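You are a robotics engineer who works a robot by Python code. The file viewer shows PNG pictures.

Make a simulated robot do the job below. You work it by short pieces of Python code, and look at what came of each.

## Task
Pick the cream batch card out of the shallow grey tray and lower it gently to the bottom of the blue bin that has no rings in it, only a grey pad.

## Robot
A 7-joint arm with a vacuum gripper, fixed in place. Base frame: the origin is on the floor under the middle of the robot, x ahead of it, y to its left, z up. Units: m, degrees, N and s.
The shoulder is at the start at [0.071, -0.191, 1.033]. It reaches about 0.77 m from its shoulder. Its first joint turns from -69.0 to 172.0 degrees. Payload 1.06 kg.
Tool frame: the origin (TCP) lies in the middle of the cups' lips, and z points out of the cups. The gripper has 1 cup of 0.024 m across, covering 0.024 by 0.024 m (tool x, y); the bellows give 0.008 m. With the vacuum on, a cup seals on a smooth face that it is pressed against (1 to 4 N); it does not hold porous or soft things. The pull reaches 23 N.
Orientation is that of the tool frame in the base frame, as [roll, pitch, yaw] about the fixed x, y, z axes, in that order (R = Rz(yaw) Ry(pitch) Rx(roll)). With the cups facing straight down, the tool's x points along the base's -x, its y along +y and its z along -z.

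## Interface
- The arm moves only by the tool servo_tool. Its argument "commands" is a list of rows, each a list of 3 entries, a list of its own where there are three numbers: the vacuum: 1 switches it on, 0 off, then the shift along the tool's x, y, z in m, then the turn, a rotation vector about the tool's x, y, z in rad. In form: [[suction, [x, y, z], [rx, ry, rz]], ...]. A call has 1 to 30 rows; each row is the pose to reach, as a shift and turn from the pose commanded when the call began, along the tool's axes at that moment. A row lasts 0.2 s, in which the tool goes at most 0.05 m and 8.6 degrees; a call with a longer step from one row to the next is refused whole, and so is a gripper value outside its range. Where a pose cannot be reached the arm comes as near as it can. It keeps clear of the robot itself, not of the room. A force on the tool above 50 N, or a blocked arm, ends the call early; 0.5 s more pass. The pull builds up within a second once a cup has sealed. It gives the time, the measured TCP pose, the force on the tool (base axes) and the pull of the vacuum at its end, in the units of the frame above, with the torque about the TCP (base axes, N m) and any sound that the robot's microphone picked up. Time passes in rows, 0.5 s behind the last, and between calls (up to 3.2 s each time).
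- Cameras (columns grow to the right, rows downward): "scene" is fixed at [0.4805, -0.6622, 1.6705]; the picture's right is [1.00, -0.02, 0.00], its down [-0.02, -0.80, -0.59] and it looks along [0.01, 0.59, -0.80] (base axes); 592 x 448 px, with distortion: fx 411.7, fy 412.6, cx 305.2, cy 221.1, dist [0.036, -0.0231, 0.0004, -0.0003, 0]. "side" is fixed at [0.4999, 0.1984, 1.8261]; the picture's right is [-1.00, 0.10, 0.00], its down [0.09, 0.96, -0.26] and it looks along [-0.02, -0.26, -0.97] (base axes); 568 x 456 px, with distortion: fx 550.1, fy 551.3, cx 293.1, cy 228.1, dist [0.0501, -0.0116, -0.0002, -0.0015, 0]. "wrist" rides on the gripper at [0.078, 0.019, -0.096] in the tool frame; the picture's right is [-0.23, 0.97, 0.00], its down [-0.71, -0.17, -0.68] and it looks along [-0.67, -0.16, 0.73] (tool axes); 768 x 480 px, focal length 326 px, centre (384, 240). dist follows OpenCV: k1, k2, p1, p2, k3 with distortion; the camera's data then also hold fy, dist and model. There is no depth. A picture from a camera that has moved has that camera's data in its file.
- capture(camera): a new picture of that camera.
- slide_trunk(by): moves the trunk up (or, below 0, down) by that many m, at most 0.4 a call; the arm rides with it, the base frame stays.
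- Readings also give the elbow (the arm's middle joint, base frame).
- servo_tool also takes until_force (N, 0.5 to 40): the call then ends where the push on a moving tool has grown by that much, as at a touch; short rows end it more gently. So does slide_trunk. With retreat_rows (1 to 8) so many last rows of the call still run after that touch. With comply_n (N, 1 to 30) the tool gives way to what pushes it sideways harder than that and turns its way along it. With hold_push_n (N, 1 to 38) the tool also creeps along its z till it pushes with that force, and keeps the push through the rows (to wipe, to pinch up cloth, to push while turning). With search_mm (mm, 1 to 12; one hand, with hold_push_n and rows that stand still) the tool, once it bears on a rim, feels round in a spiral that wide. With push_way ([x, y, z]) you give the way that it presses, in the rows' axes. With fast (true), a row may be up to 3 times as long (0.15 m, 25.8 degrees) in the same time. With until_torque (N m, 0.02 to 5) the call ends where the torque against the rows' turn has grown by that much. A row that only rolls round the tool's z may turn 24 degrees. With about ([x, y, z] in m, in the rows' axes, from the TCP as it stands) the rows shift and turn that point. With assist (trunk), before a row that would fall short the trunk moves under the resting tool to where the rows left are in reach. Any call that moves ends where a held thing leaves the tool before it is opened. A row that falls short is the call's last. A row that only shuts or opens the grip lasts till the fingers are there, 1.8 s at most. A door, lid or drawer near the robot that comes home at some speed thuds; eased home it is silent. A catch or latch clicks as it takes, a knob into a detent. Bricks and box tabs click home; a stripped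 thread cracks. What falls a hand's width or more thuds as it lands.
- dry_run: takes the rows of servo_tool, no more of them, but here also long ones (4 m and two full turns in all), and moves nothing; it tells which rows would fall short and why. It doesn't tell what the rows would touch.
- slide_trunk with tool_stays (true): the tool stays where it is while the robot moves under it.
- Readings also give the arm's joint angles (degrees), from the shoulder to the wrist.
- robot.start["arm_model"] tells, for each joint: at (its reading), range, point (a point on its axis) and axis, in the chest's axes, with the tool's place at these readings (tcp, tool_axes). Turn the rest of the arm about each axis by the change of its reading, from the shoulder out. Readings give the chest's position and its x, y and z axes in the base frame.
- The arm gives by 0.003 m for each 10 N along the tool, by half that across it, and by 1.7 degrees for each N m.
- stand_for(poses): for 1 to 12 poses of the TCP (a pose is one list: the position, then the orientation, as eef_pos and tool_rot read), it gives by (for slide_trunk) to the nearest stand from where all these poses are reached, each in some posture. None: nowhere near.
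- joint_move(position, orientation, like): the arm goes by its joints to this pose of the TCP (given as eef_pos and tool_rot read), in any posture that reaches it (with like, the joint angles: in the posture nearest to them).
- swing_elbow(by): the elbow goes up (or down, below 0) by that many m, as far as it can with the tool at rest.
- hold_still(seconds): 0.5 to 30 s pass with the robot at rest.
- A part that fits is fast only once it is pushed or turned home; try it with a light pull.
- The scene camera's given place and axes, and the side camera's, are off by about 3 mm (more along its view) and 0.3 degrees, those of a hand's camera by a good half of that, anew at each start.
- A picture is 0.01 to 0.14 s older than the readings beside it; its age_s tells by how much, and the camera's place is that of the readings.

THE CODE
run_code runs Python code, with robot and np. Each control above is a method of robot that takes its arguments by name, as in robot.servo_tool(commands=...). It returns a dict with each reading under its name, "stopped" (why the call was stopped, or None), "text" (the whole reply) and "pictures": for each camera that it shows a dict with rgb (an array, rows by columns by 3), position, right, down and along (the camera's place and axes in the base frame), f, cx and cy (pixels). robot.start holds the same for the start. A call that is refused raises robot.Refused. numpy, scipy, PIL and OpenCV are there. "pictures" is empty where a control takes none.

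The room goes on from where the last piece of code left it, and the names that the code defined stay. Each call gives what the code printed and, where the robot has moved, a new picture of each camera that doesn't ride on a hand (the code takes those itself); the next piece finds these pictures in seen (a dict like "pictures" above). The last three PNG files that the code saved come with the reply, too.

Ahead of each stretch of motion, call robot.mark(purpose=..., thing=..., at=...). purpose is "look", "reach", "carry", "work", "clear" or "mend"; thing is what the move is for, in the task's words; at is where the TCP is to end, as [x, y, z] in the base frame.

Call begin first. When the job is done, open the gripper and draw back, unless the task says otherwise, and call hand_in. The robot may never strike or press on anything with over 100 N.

Request:
begin()

```text
The code runs in /workdir/runs/start0.
clock: 0.0
eef_pos: [0.2964, -0.16, 1.215]
tool_rot: [180.0, 0.2, 179.9]
force: [-1.0, 1.1, -0.4]
torque: [0.01, 0.0, 0.02]
pull: 0.0
joint angles: [22.5, 143.2, 48.1, 90.3, -32.7, 109.5, -140.5]
elbow: [0.1313, -0.3531, 1.2831]
trunk travel left (down, up): [-0.328, 0.165]
chest position: [0.0528, -0.0004, 1.043]
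chest axes: [[0.855, -0.0002, -0.5186], [0.0002, 1.0, 0.0], [0.5186, -0.0001, 0.855]]
at 0 s; pictures: scene, side
```

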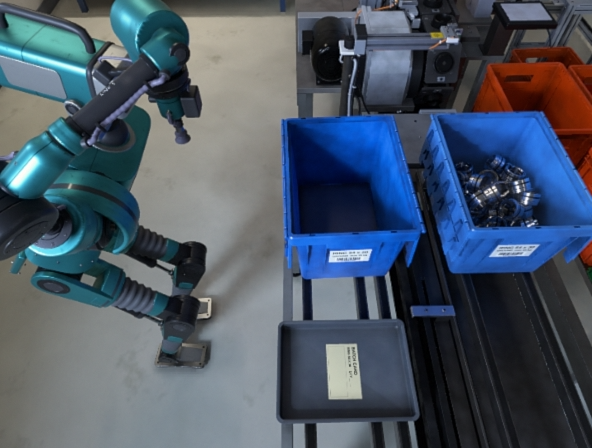

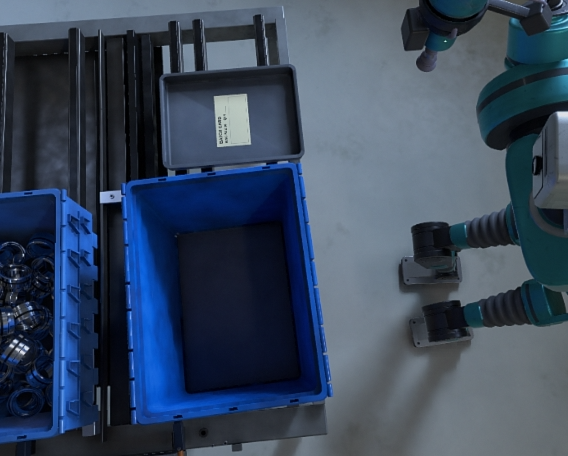

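```python
import cv2
from PIL import Image
print(robot.start.keys())
print(robot.start['arm_model'])
P={}
for c in ['scene','side','wrist']:
    r=robot.capture(camera=c)
    p=r['pictures'][c]; P[c]=p
    print({k:v for k,v in p.items() if k!='rgb'})
    Image.fromarray(p['rgb']).resize((p['rgb'].shape[1]*2,p['rgb'].shape[0]*2),Image.LANCZOS).save(c+'.png')
```

```text
dict_keys(['stopped', 'text', 'clock', 'eef_pos', 'tool_rot', 'force', 'torque', 'pull', 'joint angles', 'elbow', 'trunk travel left (down, up)', 'chest position', 'chest axes', 'pictures', 'arm_model'])
{'at': [22.49, 143.21, 48.05, 90.27, -32.72, 109.5, -140.53], 'range': [[-66.0, 170.0], [-23.0, 147.0], [-147.0, 147.0], [2.0, 144.0], [-164.0, 164.0], [-115.0, 115.0], [-172.0, 172.0]], 'point': [[0.02, -0.1244, 0.0], [0.02, -0.1914, 0.0], [-0.0077, -0.2456, 0.0669], [-0.0596, -0.3549, 0.2423], [-0.0283, -0.3187, 0.3228], [0.0244, -0.1596, 0.4289], [0.053, -0.1596, 0.3819]], 'axis': [[0.0, -1.0, 0.0], [-0.9239, 0.0, -0.3826], [-0.3064, -0.5989, 0.7399], [-0.8403, 0.5353, 0.0853], [0.4486, 0.5984, 0.6638], [-0.5425, 0.7726, -0.3299], [0.5197, 0.0002, -0.8543]], 'slides': [False, False, False, False, False, False, False], 'tcp': [0.1195, -0.1595, 0.2725], 'tool_axes': [[-0.8543, 0.001, -0.5197], [0.0007, 1.0, 0.0007], [0.5197, 0.0002, -0.8543]]}
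{'position': array([ 0.4805, -0.6622,  1.6705]), 'right': array([ 0.9998, -0.0215,  0.    ]), 'down': array([-0.0173, -0.8036, -0.5949]), 'along': array([ 0.0128,  0.5947, -0.8038]), 'f': 411.7, 'cx': 305.2, 'cy': 221.1, 'fy': 412.6, 'dist': array([ 0.036 , -0.0231,  0.0004, -0.0003,  0.    ]), 'model': 'radial', 'age_s': 0.114}
{'position': array([0.4999, 0.1984, 1.8261]), 'right': array([-0.9954,  0.0954,  0.    ]), 'down': array([ 0.0921,  0.9611, -0.2605]), 'along': array([-0.0249, -0.2593, -0.9655]), 'f': 550.1, 'cx': 293.1, 'cy': 228.1, 'fy': 551.3, 'dist': array([ 0.0501, -0.0116, -0.0002, -0.0015,  0.    ]), 'model': 'radial', 'age_s': 0.116}
{'position': array([ 0.2181, -0.1409,  1.3093]), 'right': array([2.359e-01, 9.718e-01, 3.000e-04]), 'down': array([ 0.7076, -0.172 ,  0.6854]), 'along': array([ 0.6662, -0.1614, -0.7282]), 'f': 326.3, 'cx': 384.0, 'cy': 240.0, 'age_s': 0.053}
at 0 s; pictures: scene.png, side.png, wrist.png
```

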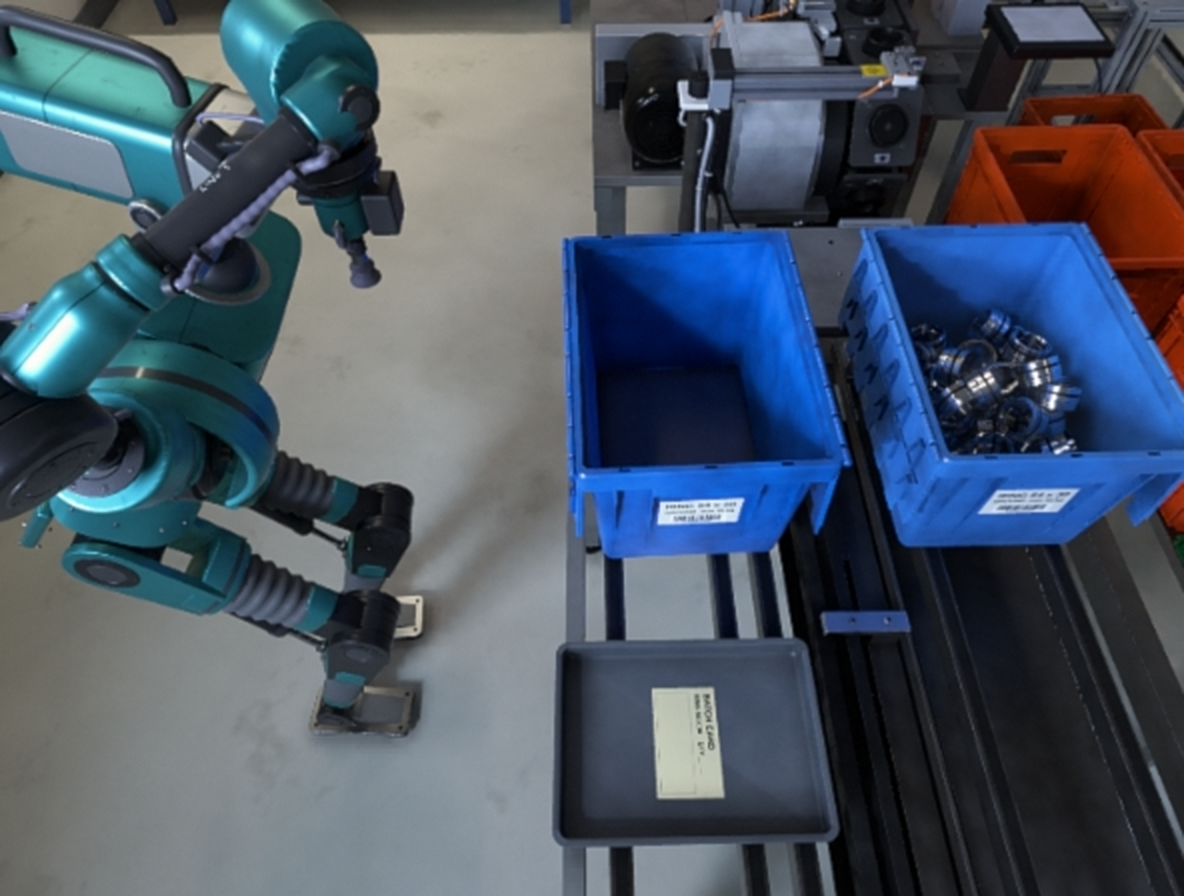

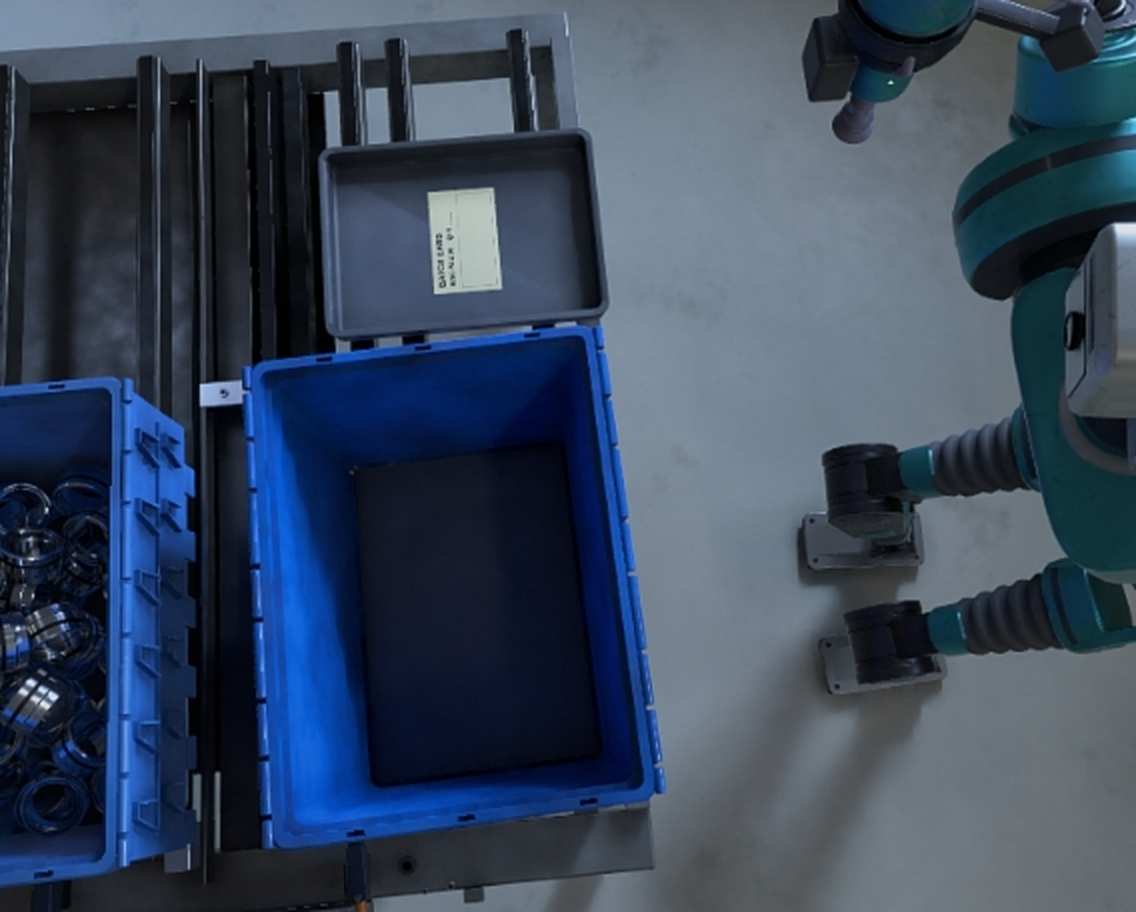

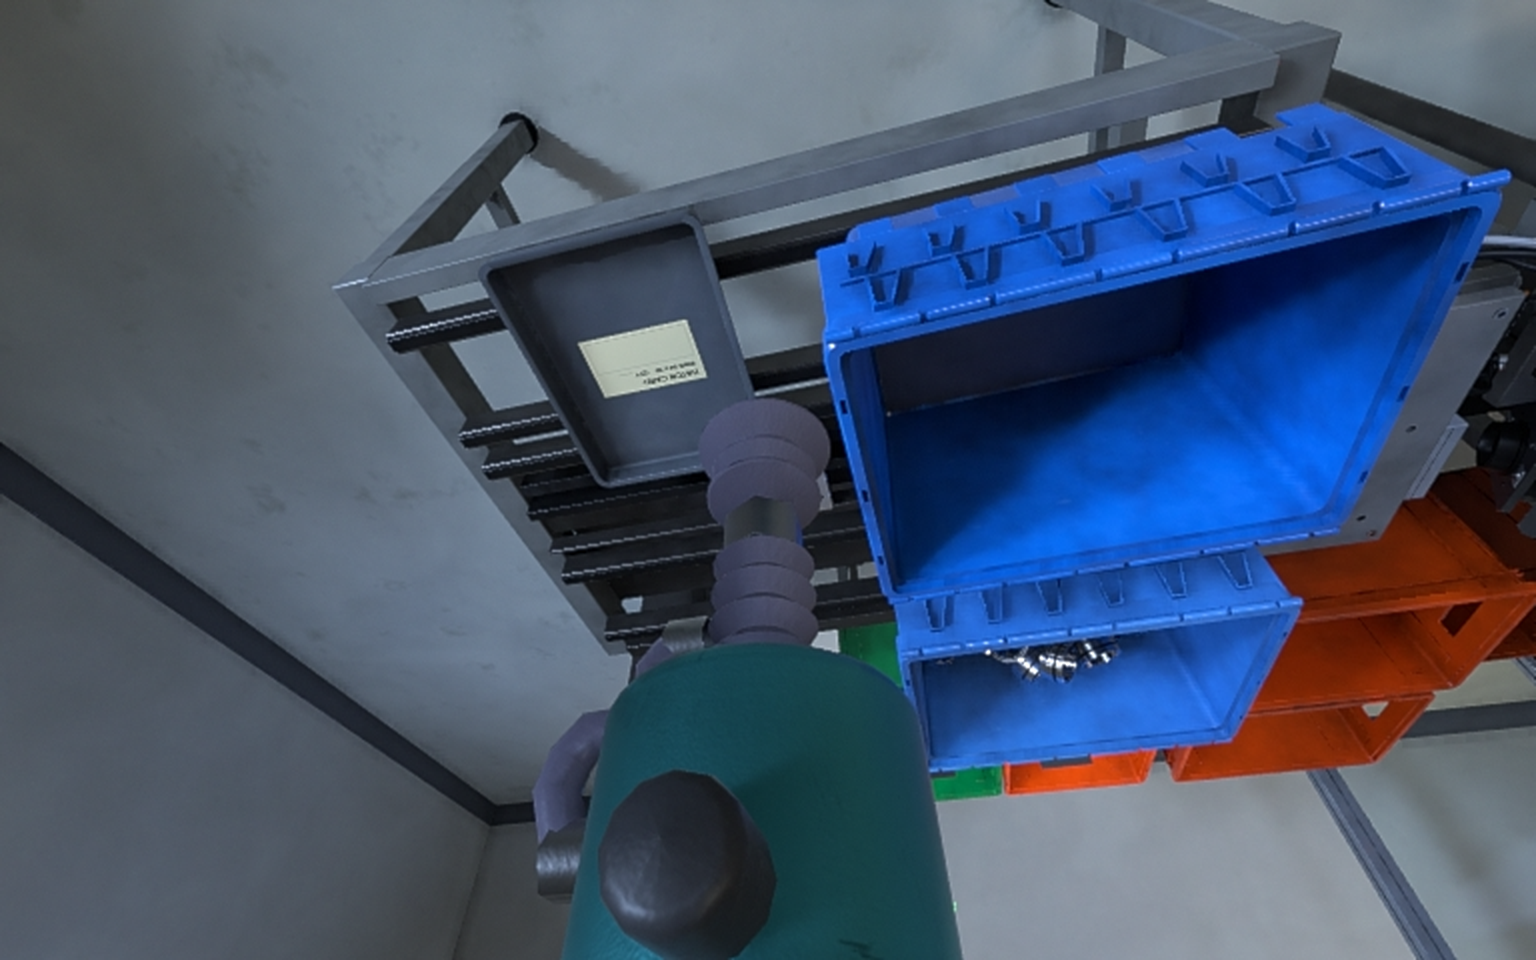

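```python
def ray(p,uv):
    K=np.array([[p['f'],0,p['cx']],[0,p.get('fy',p['f']),p['cy']],[0,0,1]])
    d=np.array(p.get('dist',np.zeros(5)),float)
    xy=cv2.undistortPoints(np.array([[uv]],float),K,d)[0,0]
    v=xy[0]*p['right']+xy[1]*p['down']+p['along']
    return np.array(p['position']),v/np.linalg.norm(v)
def proj(p,X):
    K=np.array([[p['f'],0,p['cx']],[0,p.get('fy',p['f']),p['cy']],[0,0,1]])
    d=np.array(p.get('dist',np.zeros(5)),float)
    Rm=np.array([p['right'],p['down'],p['along']])
    Xc=(np.atleast_2d(X)-p['position'])@Rm.T
    return cv2.projectPoints(Xc,np.zeros(3),np.zeros(3),K,d)[0][:,0]
def tri(obs):
    A=np.zeros((3,3));b=np.zeros(3)
    for p,uv in obs:
        o,v=ray(p,uv);M=np.eye(3)-np.outer(v,v);A+=M;b+=M@o
    X=np.linalg.solve(A,b)
    return X,[np.round(proj(p,X)[0]-uv,1) for p,uv in obs]
def onz(p,uv,z):
    o,v=ray(p,uv);return o+v*(z-o[2])/v[2]
h=lambda u,v:((u+.5)/2-.5,(v+.5)/2-.5)
S,D,W=P['scene'],P['side'],P['wrist']
pts={
'card -x+y':[(S,h(652,688)),(D,h(502,289)),(W,h(688,319))],
'card +x+y':[(S,h(714,687)),(D,h(435,294)),(W,h(707,377))],
'card +x-y':[(S,h(724,797)),(D,h(428,192)),(W,h(605,398))],
'card -x-y':[(S,h(657,799)),(D,h(494,187)),(W,h(578,342))],
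'rim in -x-y':[(S,h(584,467)),(D,h(587,335)),(W,h(840,352))],
'rim in +x-y':[(S,h(829,459)),(D,h(260,372)),(W,h(900,592))],
'rim in +x+y':[(S,h(779,234)),(D,h(282,838)),(W,h(1330,526))],
'rim in -x+y':[(S,h(576,240)),(D,h(644,792)),(W,h(1484,205))],
'pad +x+y':[(S,h(738,366)),(D,h(374,786)),(W,h(1180,352))],
'pad -x+y':[(S,h(598,368)),(D,h(602,757))],
'pad +x-y':[(D,h(355,468)),(W,h(888,412))],
'tray -x+y':[(S,h(558,645)),(D,h(608,316)),(W,h(697,210))],
'tray -x-y':[(S,h(555,843)),(D,h(590,128)),(W,h(478,267))],
'tray +x-y':[(S,h(838,840)),(D,h(319,150)),(W,h(600,487))],
}
X={}
for k,o in pts.items():
    X[k],e=tri(o);print(k,np.round(X[k],4),e)
def crop(p,box,s,name,gain=1):
    im=np.clip(255*(p['rgb']/255.)**(1/gain),0,255).astype(np.uint8)
    Image.fromarray(im).crop(box).resize(((box[2]-box[0])*s,(box[3]-box[1])*s),Image.BICUBIC).save(name)
crop(D,(110,150,350,440),4,'a.png',1.8)
crop(S,(270,100,440,290),6,'b.png',1.8)
crop(W,(400,40,768,320),4,'c.png',1.6)
```

```text
card -x+y [ 0.541  -0.3069  0.6874] [array([1.2, 0.6]), array([2.4, 0.6]), array([0.2, 1.3])]
card +x+y [ 0.6158 -0.308   0.6883] [array([1.1, 0.8]), array([2.3, 0.4]), array([0.6, 1.1])]
card +x-y [ 0.6153 -0.4327  0.6888] [array([1.4, 0.8]), array([2.5, 0.5]), array([0.5, 1.1])]
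card -x-y [ 0.54   -0.4328  0.6867] [array([1.3, 0.8]), array([2.5, 0.7]), array([0.4, 1.4])]
rim in -x-y [ 0.4632 -0.1496  0.931 ] [array([0.5, 0.8]), array([1.8, 0.4]), array([0.7, 1.7])]
rim in +x-y [ 0.7397 -0.14    0.9291] [array([ 3.4, -0.4]), array([5.2, 1.7]), array([-1. ,  0.9])]
rim in +x+y [0.7343 0.2347 0.9285] [array([1.4, 0.7]), array([ 2.2, -0.9]), array([2.5, 0.3])]
rim in -x+y [0.4549 0.2298 0.9269] [array([1.1, 0.9]), array([ 2. , -0.3]), array([2.9, 0.5])]
pad +x+y [0.7049 0.2078 0.6908] [array([1.3, 0.4]), array([2.9, 0.3]), array([0.2, 0.9])]
pad -x+y [0.4819 0.2016 0.7003] [array([1., 0.]), array([ 1.6, -0.1])]
pad +x-y [ 0.7165 -0.1165  0.6843] [array([0.9, 1.3]), array([-1. ,  0.9])]
tray -x+y [ 0.4274 -0.2576  0.7058] [array([1.3, 0.6]), array([2.5, 0. ]), array([0.7, 1.2])]
tray -x-y [ 0.4269 -0.4796  0.7139] [array([0.7, 0.6]), array([1.8, 1.3]), array([-0.4,  1.7])]
tray +x-y [ 0.7298 -0.4833  0.7109] [array([2.2, 1.2]), array([3.2, 0.5]), array([1., 1.])]
at 0 s; pictures: a.png, b.png, c.png
```

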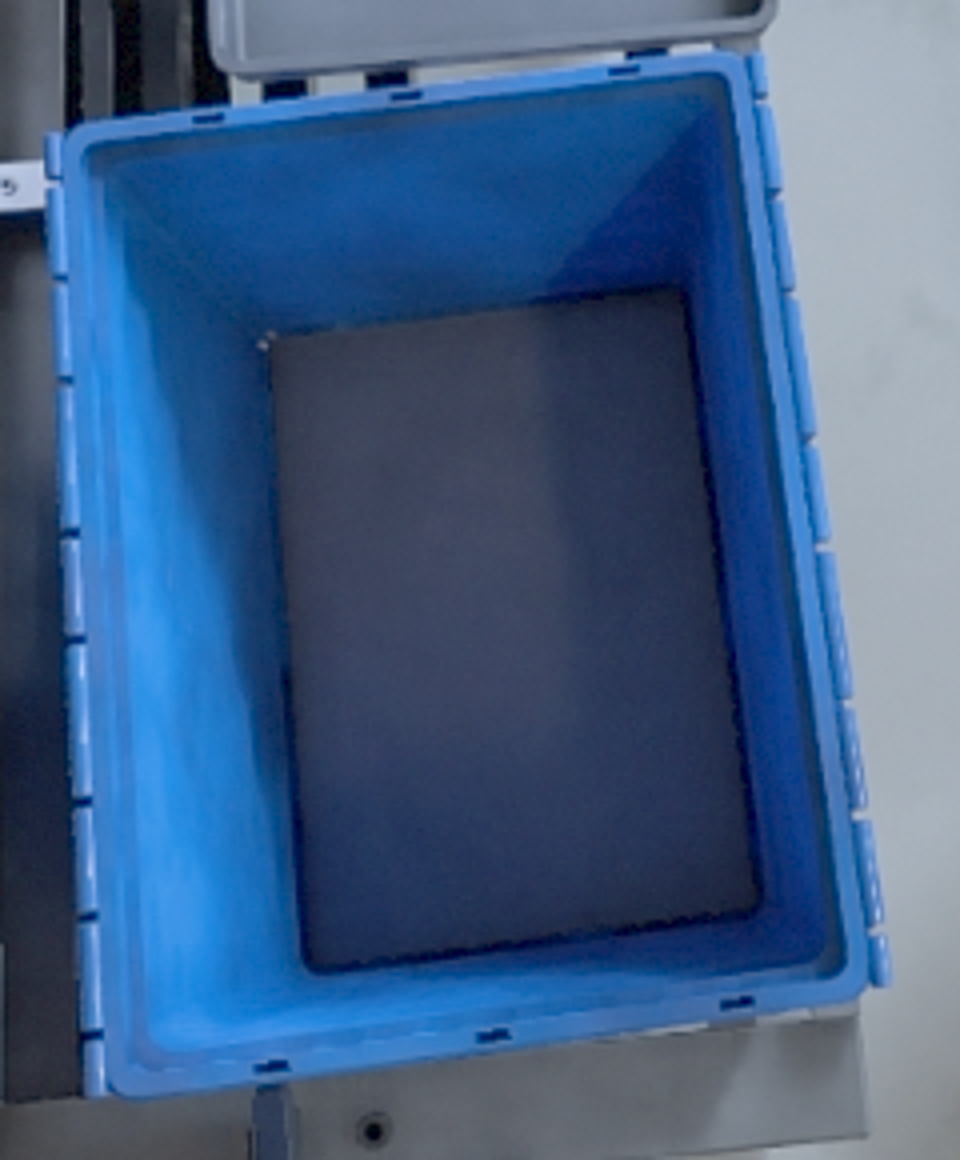

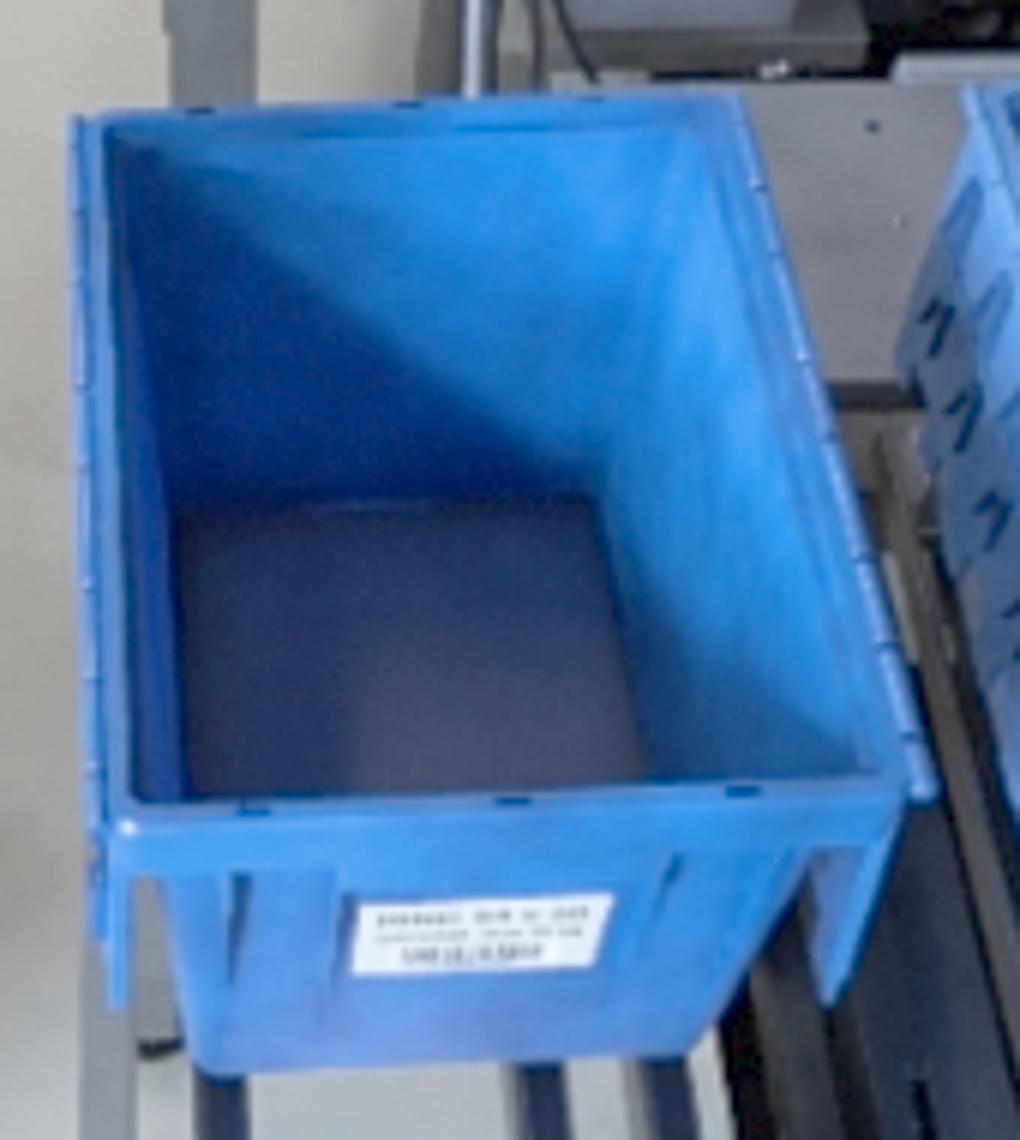

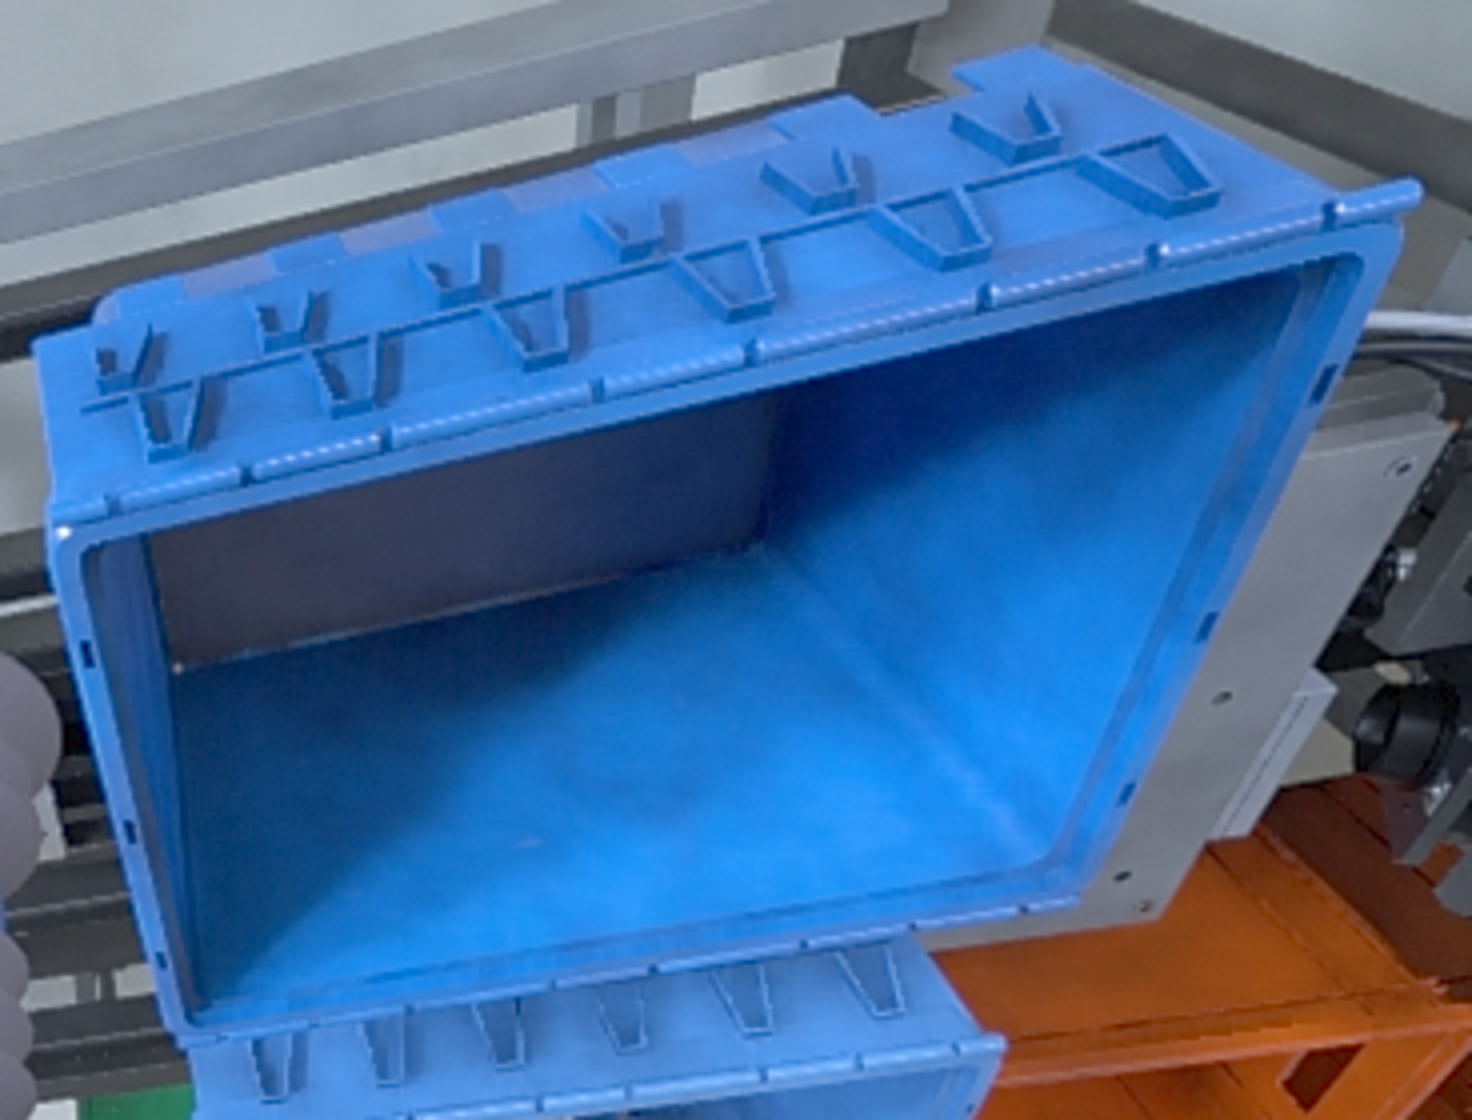

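```python
from scipy.spatial.transform import Rotation as R
down=[180,0,180]
for pos in [[0.578,-0.37,0.686],[0.598,0.044,0.69],[0.598,-0.02,0.69],[0.64,0.044,0.69],[0.64,0.1,0.69],[0.56,0.044,0.69],[0.56,0.12,0.69],[0.66,0.0,0.69]]:
    r=robot.stand_for(poses=[pos+down]); print(pos,r['text'])
st=robot.start
def rows_to(st,poses,suc):
    p0=np.array(st['eef_pos']);R0=R.from_euler('xyz',st['tool_rot'],degrees=True)
    out=[]
    for p,Rr in poses:
        out.append([suc,R0.inv().apply(np.array(p)-p0).tolist(),(R0.inv()*Rr).as_rotvec().tolist()])
    return out
Rd=R.from_euler('xyz',down,degrees=True)
r=robot.dry_run(commands=rows_to(st,[([0.578,-0.37,1.0],Rd),([0.578,-0.37,0.686],Rd),([0.578,-0.37,1.0],Rd),([0.598,0.044,1.0],Rd),([0.598,0.044,0.69],Rd)],0))
print(r)
crop(S,(0,0,230,260),5,'a.png',1.4)
crop(D,(380,0,568,200),5,'b.png',1.6)
```

```text
[0.578, -0.37, 0.686] by: -0.3
[0.598, 0.044, 0.69] by: -0.3
[0.598, -0.02, 0.69] by: -0.3
[0.64, 0.044, 0.69] by: None
[0.64, 0.1, 0.69] by: None
[0.56, 0.044, 0.69] by: -0.3
[0.56, 0.12, 0.69] by: -0.3
[0.66, 0.0, 0.69] by: None
{'stopped': None, 'text': 'would fall short: row 1, 2, 3, 4, 5 (row 1: joint 7 at its end (1 is at the shoulder); short by 0.069 m and 1.0 degrees; the last pose is in reach with the trunk moved by -0.15 m; with assist the robot looks for a place from which the rows are in reach)', 'would fall short': 'row 1, 2, 3, 4, 5 (row 1: joint 7 at its end (1 is at the shoulder); short by 0.069 m and 1.0 degrees; the last pose is in reach with the trunk moved by -0.15 m; with assist the robot looks for a place from which the rows are in reach)', 'pictures': {}}
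at 0 s; pictures: scene, side, a.png, b.png
```

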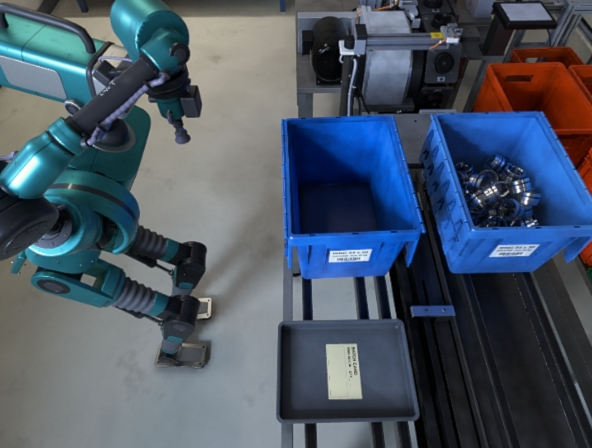

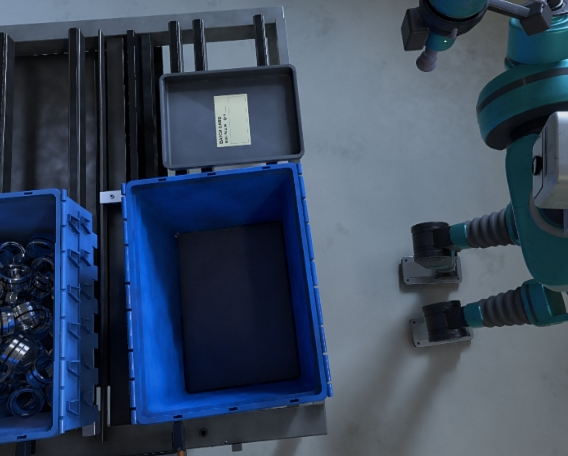

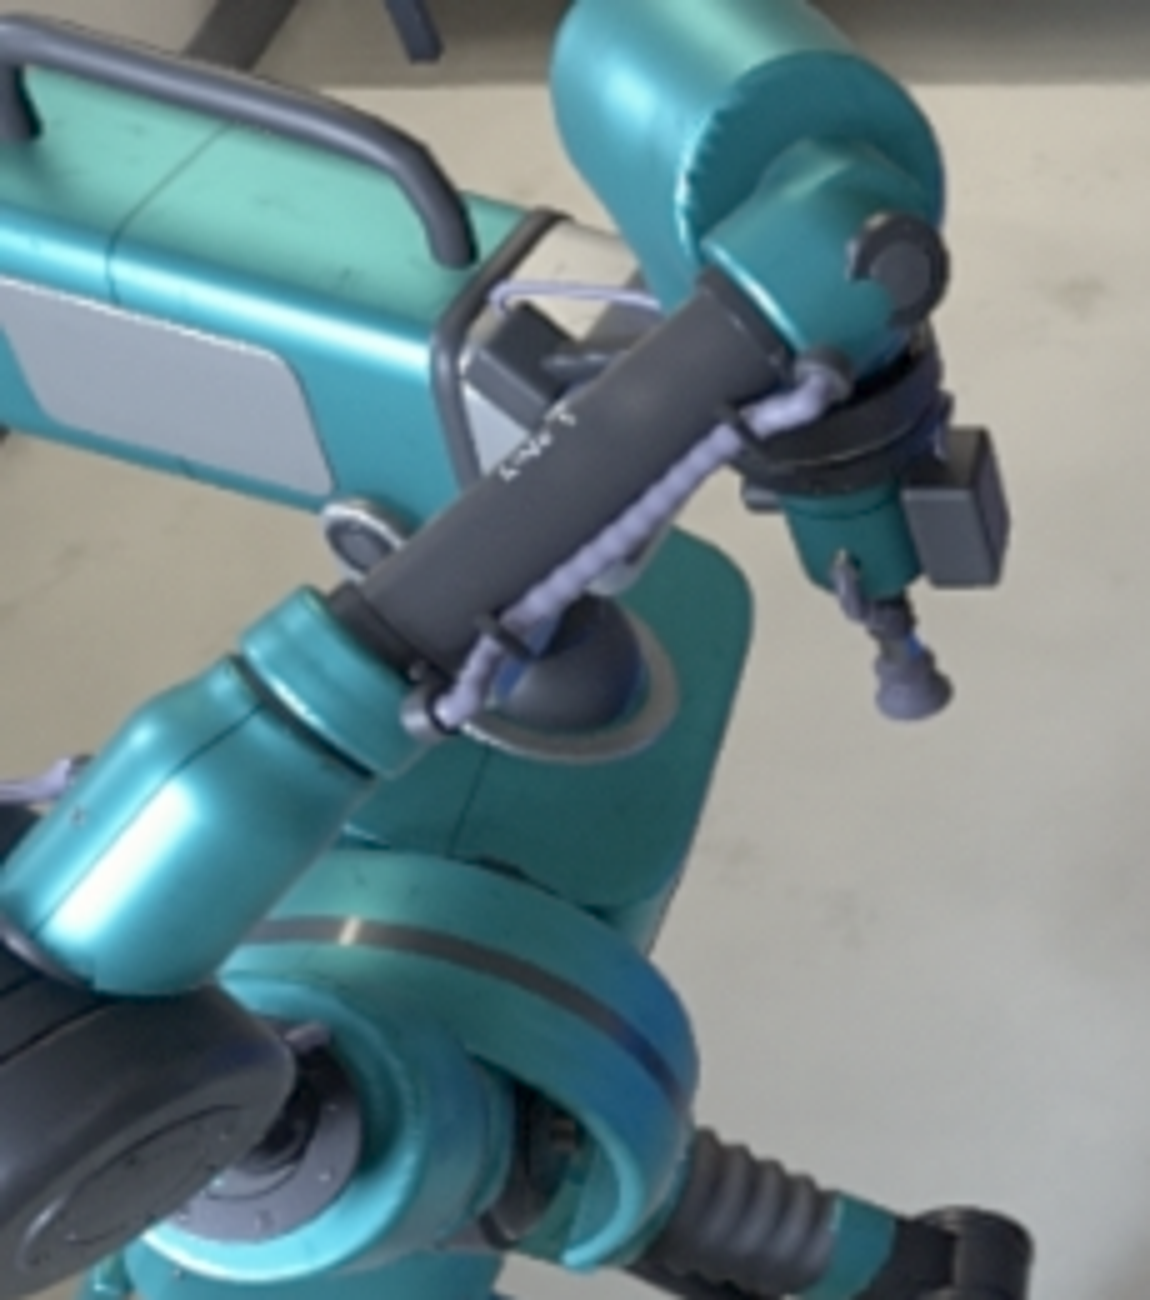

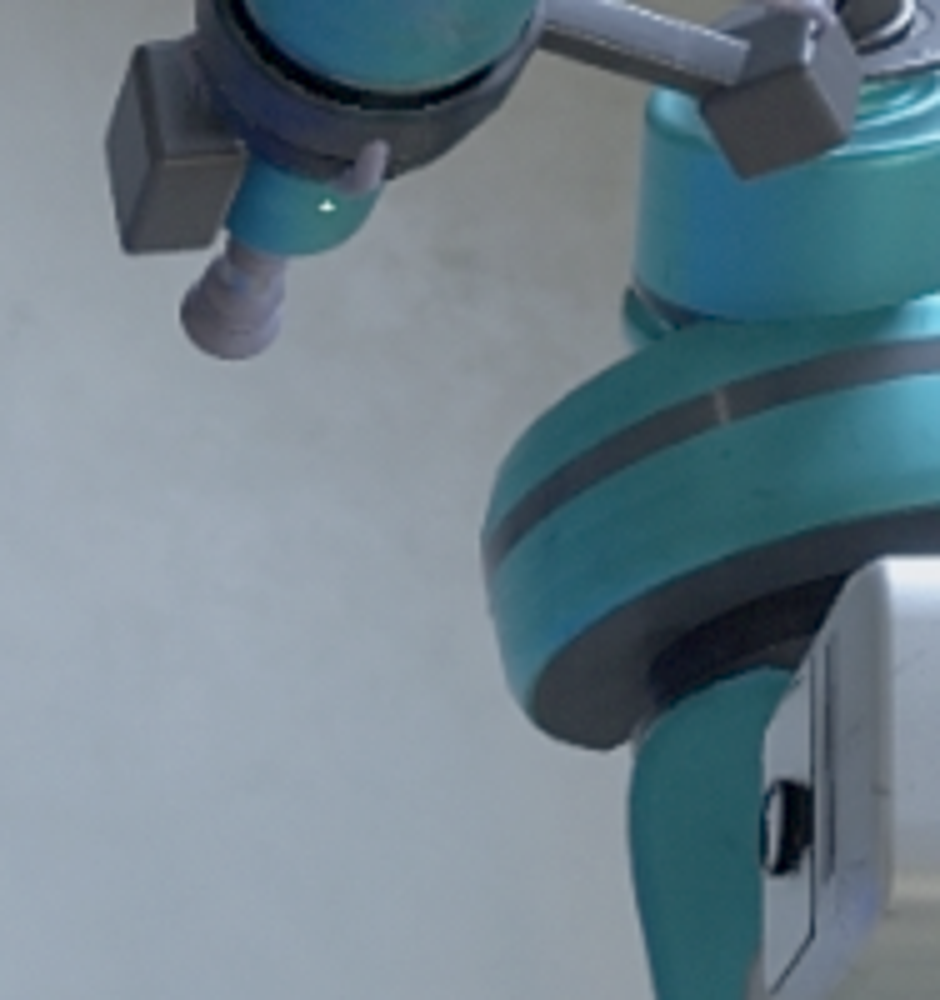

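```python
import time
am=robot.start['arm_model']
q0=np.array(am['at']);PT=np.array(am['point']);AX=np.array(am['axis']);AX/=np.linalg.norm(AX,axis=1)[:,None];RG=np.array(am['range'])
def fk(q,cp,ca):
    Rm=np.eye(3);t=np.zeros(3);pts=[];axs=[];Ts=[]
    C=np.array(ca).T;cp=np.array(cp)
    for i in range(7):
        pts.append(C@(Rm@PT[i]+t)+cp);axs.append(C@Rm@AX[i])
        Ri=R.from_rotvec(AX[i]*np.radians(q[i]-q0[i])).as_matrix()
        t=t+Rm@(PT[i]-Ri@PT[i]);Rm=Rm@Ri
        Ts.append((C@Rm,C@t+cp))
    tcp=C@(Rm@np.array(am['tcp'])+t)+cp
    Rt=C@Rm@np.array(am['tool_axes']).T
    return np.array(pts),np.array(axs),tcp,Rt,Ts
f=fk(q0,st['chest position'],st['chest axes']);print(np.round(f[0],4),f[2],np.round(f[3],3))
print(np.round(fk(np.zeros(7),[0,0,0],np.eye(3))[0],4),np.round(fk(np.zeros(7),[0,0,0],np.eye(3))[1],3))
for j4 in [2,10,20,30,45,60,90]:
    q=q0.copy();q[3]=j4;f=fk(q,[0,0,0],np.eye(3));print(j4,np.linalg.norm(f[0][5]-f[0][1]))
t0=time.time()
for z in [1.3,1.1,0.9,0.7,0.5,0.3]:
    out=[]
    for x in np.arange(0.5,0.9,0.03):
        # wrist at x ; tool pointing forward
        r=robot.stand_for(poses=[[x+0.183,-0.25,z,0,90,0]]); out.append(r['by'])
    print(z,out,time.time()-t0)
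```

```text
[[ 0.0699 -0.1248  1.0326]
 [ 0.0699 -0.1918  1.0326]
 [ 0.0809 -0.246   1.1042]
 [ 0.1274 -0.3553  1.2811]
 [ 0.1959 -0.3191  1.3337]
 [ 0.2961 -0.16    1.3971]
 [ 0.2961 -0.16    1.342 ]] [ 0.2962591  -0.15995115  1.2140148 ] [[-1.     0.001  0.001]
 [ 0.001  1.     0.   ]
 [-0.001  0.    -1.   ]]
[[ 0.02   -0.1244  0.    ]
 [ 0.02   -0.1914  0.    ]
 [ 0.02   -0.1914 -0.0904]
 [ 0.0488 -0.1914 -0.3016]
 [ 0.0201 -0.1914 -0.3907]
 [ 0.02   -0.2507 -0.58  ]
 [ 0.02   -0.2507 -0.635 ]] [[ 0. -1.  0.]
 [-1.  0. -0.]
 [ 0.  0. -1.]
 [-0. -1. -0.]
 [ 0.  0. -1.]
 [-0. -1.  0.]
 [ 0. -0. -1.]]
2 0.5833618634396035
10 0.5829227117475011
20 0.5784181632248278
30 0.5695529898747547
45 0.5482402440249217
60 0.5176569875073584
90 0.4310200009567614
1.3 [0.1, 0.1, 0.1, None, None, None, None, None, None, None, None, None, None, None] 1.6490869522094727
1.1 [0.0, 0.0, 0.0, 0.0, 0.0, None, None, None, None, None, None, None, None, None] 3.2943665981292725
0.9 [0.0, -0.1, -0.1, -0.2, -0.2, -0.3, None, None, None, None, None, None, None, None] 5.016494274139404
0.7 [-0.1, -0.2, -0.2, -0.3, -0.3, -0.3, -0.3, None, None, None, None, None, None, None] 6.704841136932373
0.5 [-0.3, -0.3, -0.3, -0.3, -0.3, -0.3, None, None, None, None, None, None, None, None] 8.329832792282104
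0.3 [-0.3, None, None, None, None, None, None, None, None, None, None, None, None, None] 9.943124294281006
at 0 s; pictures: scene, side
```

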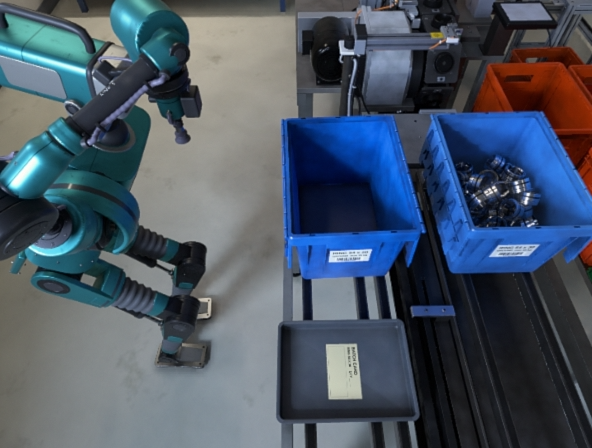

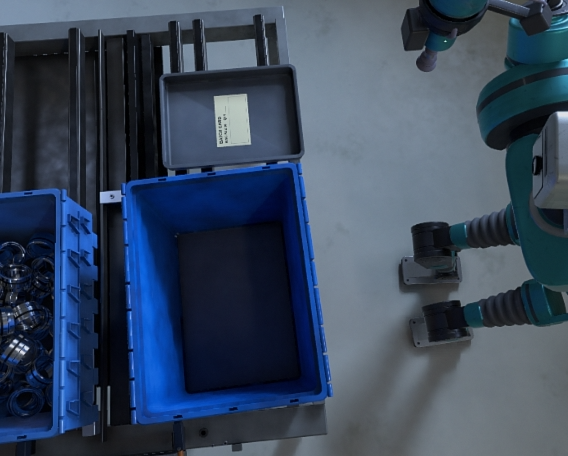

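```python
from scipy.optimize import least_squares
def q_by(x,z,y=-0.1918):
    return robot.stand_for(poses=[[x+0.183,y,z,0,90,0]])['by']
bd={}
t0=time.time()
for z in [1.4,1.3,1.2,1.1,1.0,0.9,0.8,0.7,0.6,0.5,0.4,0.3]:
    xs=np.arange(0.36,0.76,0.04);vs=[q_by(x,z) for x in xs]
    segs=[(xs[i],xs[i+1],vs[i],vs[i+1]) for i in range(len(xs)-1) if vs[i]!=vs[i+1]]
    while segs:
        a,b,va,vb=segs.pop()
        if b-a<0.003:
            bd.setdefault(va,[]).append(((a+b)/2,z));continue
        m=(a+b)/2;vm=q_by(m,z)
        if vm!=va:segs.append((a,m,va,vm))
        if vm!=vb:segs.append((m,b,vm,vb))
print(time.time()-t0)
for k,v in bd.items():
    v=np.array(v);print(k,np.round(v,3).tolist())
    if len(v)>=3:
        s=least_squares(lambda p:np.hypot(v[:,0]-p[0],v[:,1]-p[1])-p[2],[0.07,1.0,0.57],loss='soft_l1',f_scale=0.003);print('  fit',np.round(s.x,3),np.round(s.fun,3))
```

```text
27.239469051361084
0.1 [[0.546, 1.4], [0.589, 1.3]]
0.0 [[0.381, 1.4], [0.471, 1.3], [0.611, 1.2], [0.631, 1.1], [0.551, 1.0], [0.534, 0.9], [0.491, 0.8], [0.419, 0.7]]
  fit [0.088 1.035 0.468] [-0.    -0.003  0.08   0.079 -0.004 -0.003 -0.002  0.003]
-0.2 [[0.654, 1.0], [0.649, 0.9], [0.596, 0.8], [0.579, 0.7], [0.539, 0.6], [0.464, 0.5]]
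  fit [-0.323  1.084  0.981] [-0.001  0.008 -0.019 -0.001  0.007 -0.001]
-0.1 [[0.641, 1.0], [0.566, 0.9], [0.549, 0.8], [0.506, 0.7], [0.429, 0.6]]
  fit [-1.321  1.77   2.107] [ 0.002 -0.028  0.     0.011 -0.001]
-0.3 [[0.684, 0.9], [0.706, 0.8], [0.709, 0.7], [0.694, 0.6], [0.661, 0.5], [0.604, 0.4], [0.514, 0.3]]
  fit [0.137 0.731 0.572] [-0.     0.001 -0.    -0.001  0.    -0.     0.   ]
at 0 s; pictures: scene, side
```

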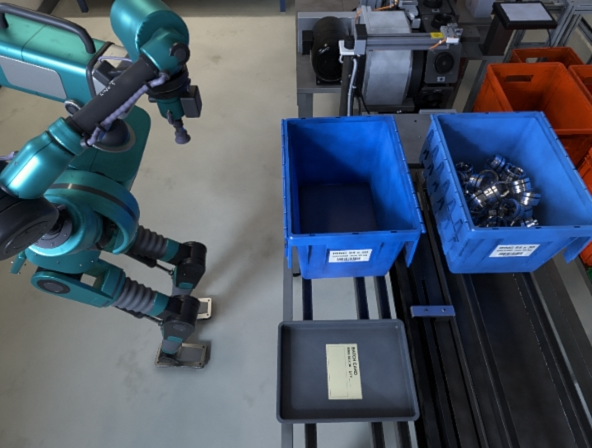

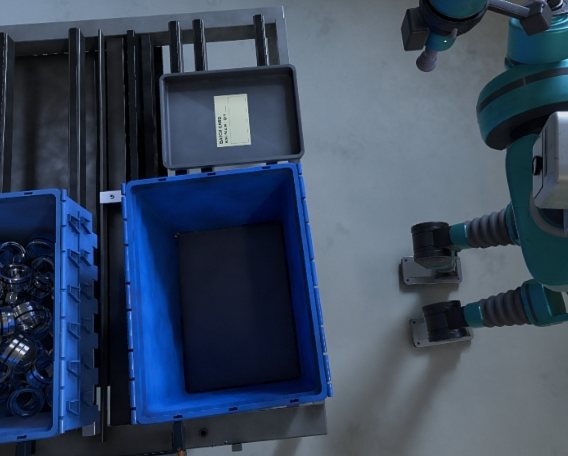

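```python
pts_,axs_,tcp_,Rt_,Ts0=fk(q0,st['chest position'],st['chest axes'])
Wp=pts_[5];a5=axs_[4];a6=axs_[5]
Fe=Wp-0.0593*a6
print(Wp,Fe,a5,a6)
def overlay(p,box,s,name,sph,gain=1.4):
    im=np.clip(255*(p['rgb']/255.)**(1/gain),0,255).astype(np.uint8)
    im=np.array(Image.fromarray(im).crop(box).resize(((box[2]-box[0])*s,(box[3]-box[1])*s),Image.BICUBIC))
    for c,r,col in sph:
        v=c-p['position'];v/=np.linalg.norm(v);e1=np.cross(v,[0.3,0.2,1]);e1/=np.linalg.norm(e1);e2=np.cross(v,e1)
        th=np.linspace(0,2*np.pi,40);uv=proj(p,c+r*(np.outer(np.cos(th),e1)+np.outer(np.sin(th),e2)))
        uv=((uv+.5-box[:2])*s).astype(np.int32);cv2.polylines(im,[uv],True,col,1)
        u=((proj(p,c)[0]+.5-box[:2])*s).astype(int);cv2.circle(im,tuple(u.tolist()),3,col,-1)
    Image.fromarray(im).save(name)
sph=[(Fe-a5*d,r,(255,255,0)) for d,r in [(0,.022),(0.03,.02),(0.08,.017),(0.13,.017),(0.18,.026),(0.24,.03)]]
sph+=[(Wp+a6*d,0.032,(255,0,0)) for d in [-0.03,0,0.03]]
sph+=[(tcp_+Rt_@np.array(v),r,(0,255,0)) for v,r in [([0,0,0],.012),([0,0,-.11],.035),([0.078,0.019,-0.096],.003),([0.088,0.021,-0.107],.022),([-0.033,0,-0.075],.025)]]
overlay(S,(0,0,230,230),6,'a.png',sph)
overlay(D,(380,0,568,120),6,'b.png',sph)
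```

```text
[ 0.29605762 -0.16004777  1.39705566] [ 0.33369847 -0.20587017  1.39709859] [0.72793575 0.59825737 0.33491258] [-6.34752928e-01  7.72721778e-01 -7.23981531e-04]
at 0 s; pictures: a.png, b.png
```

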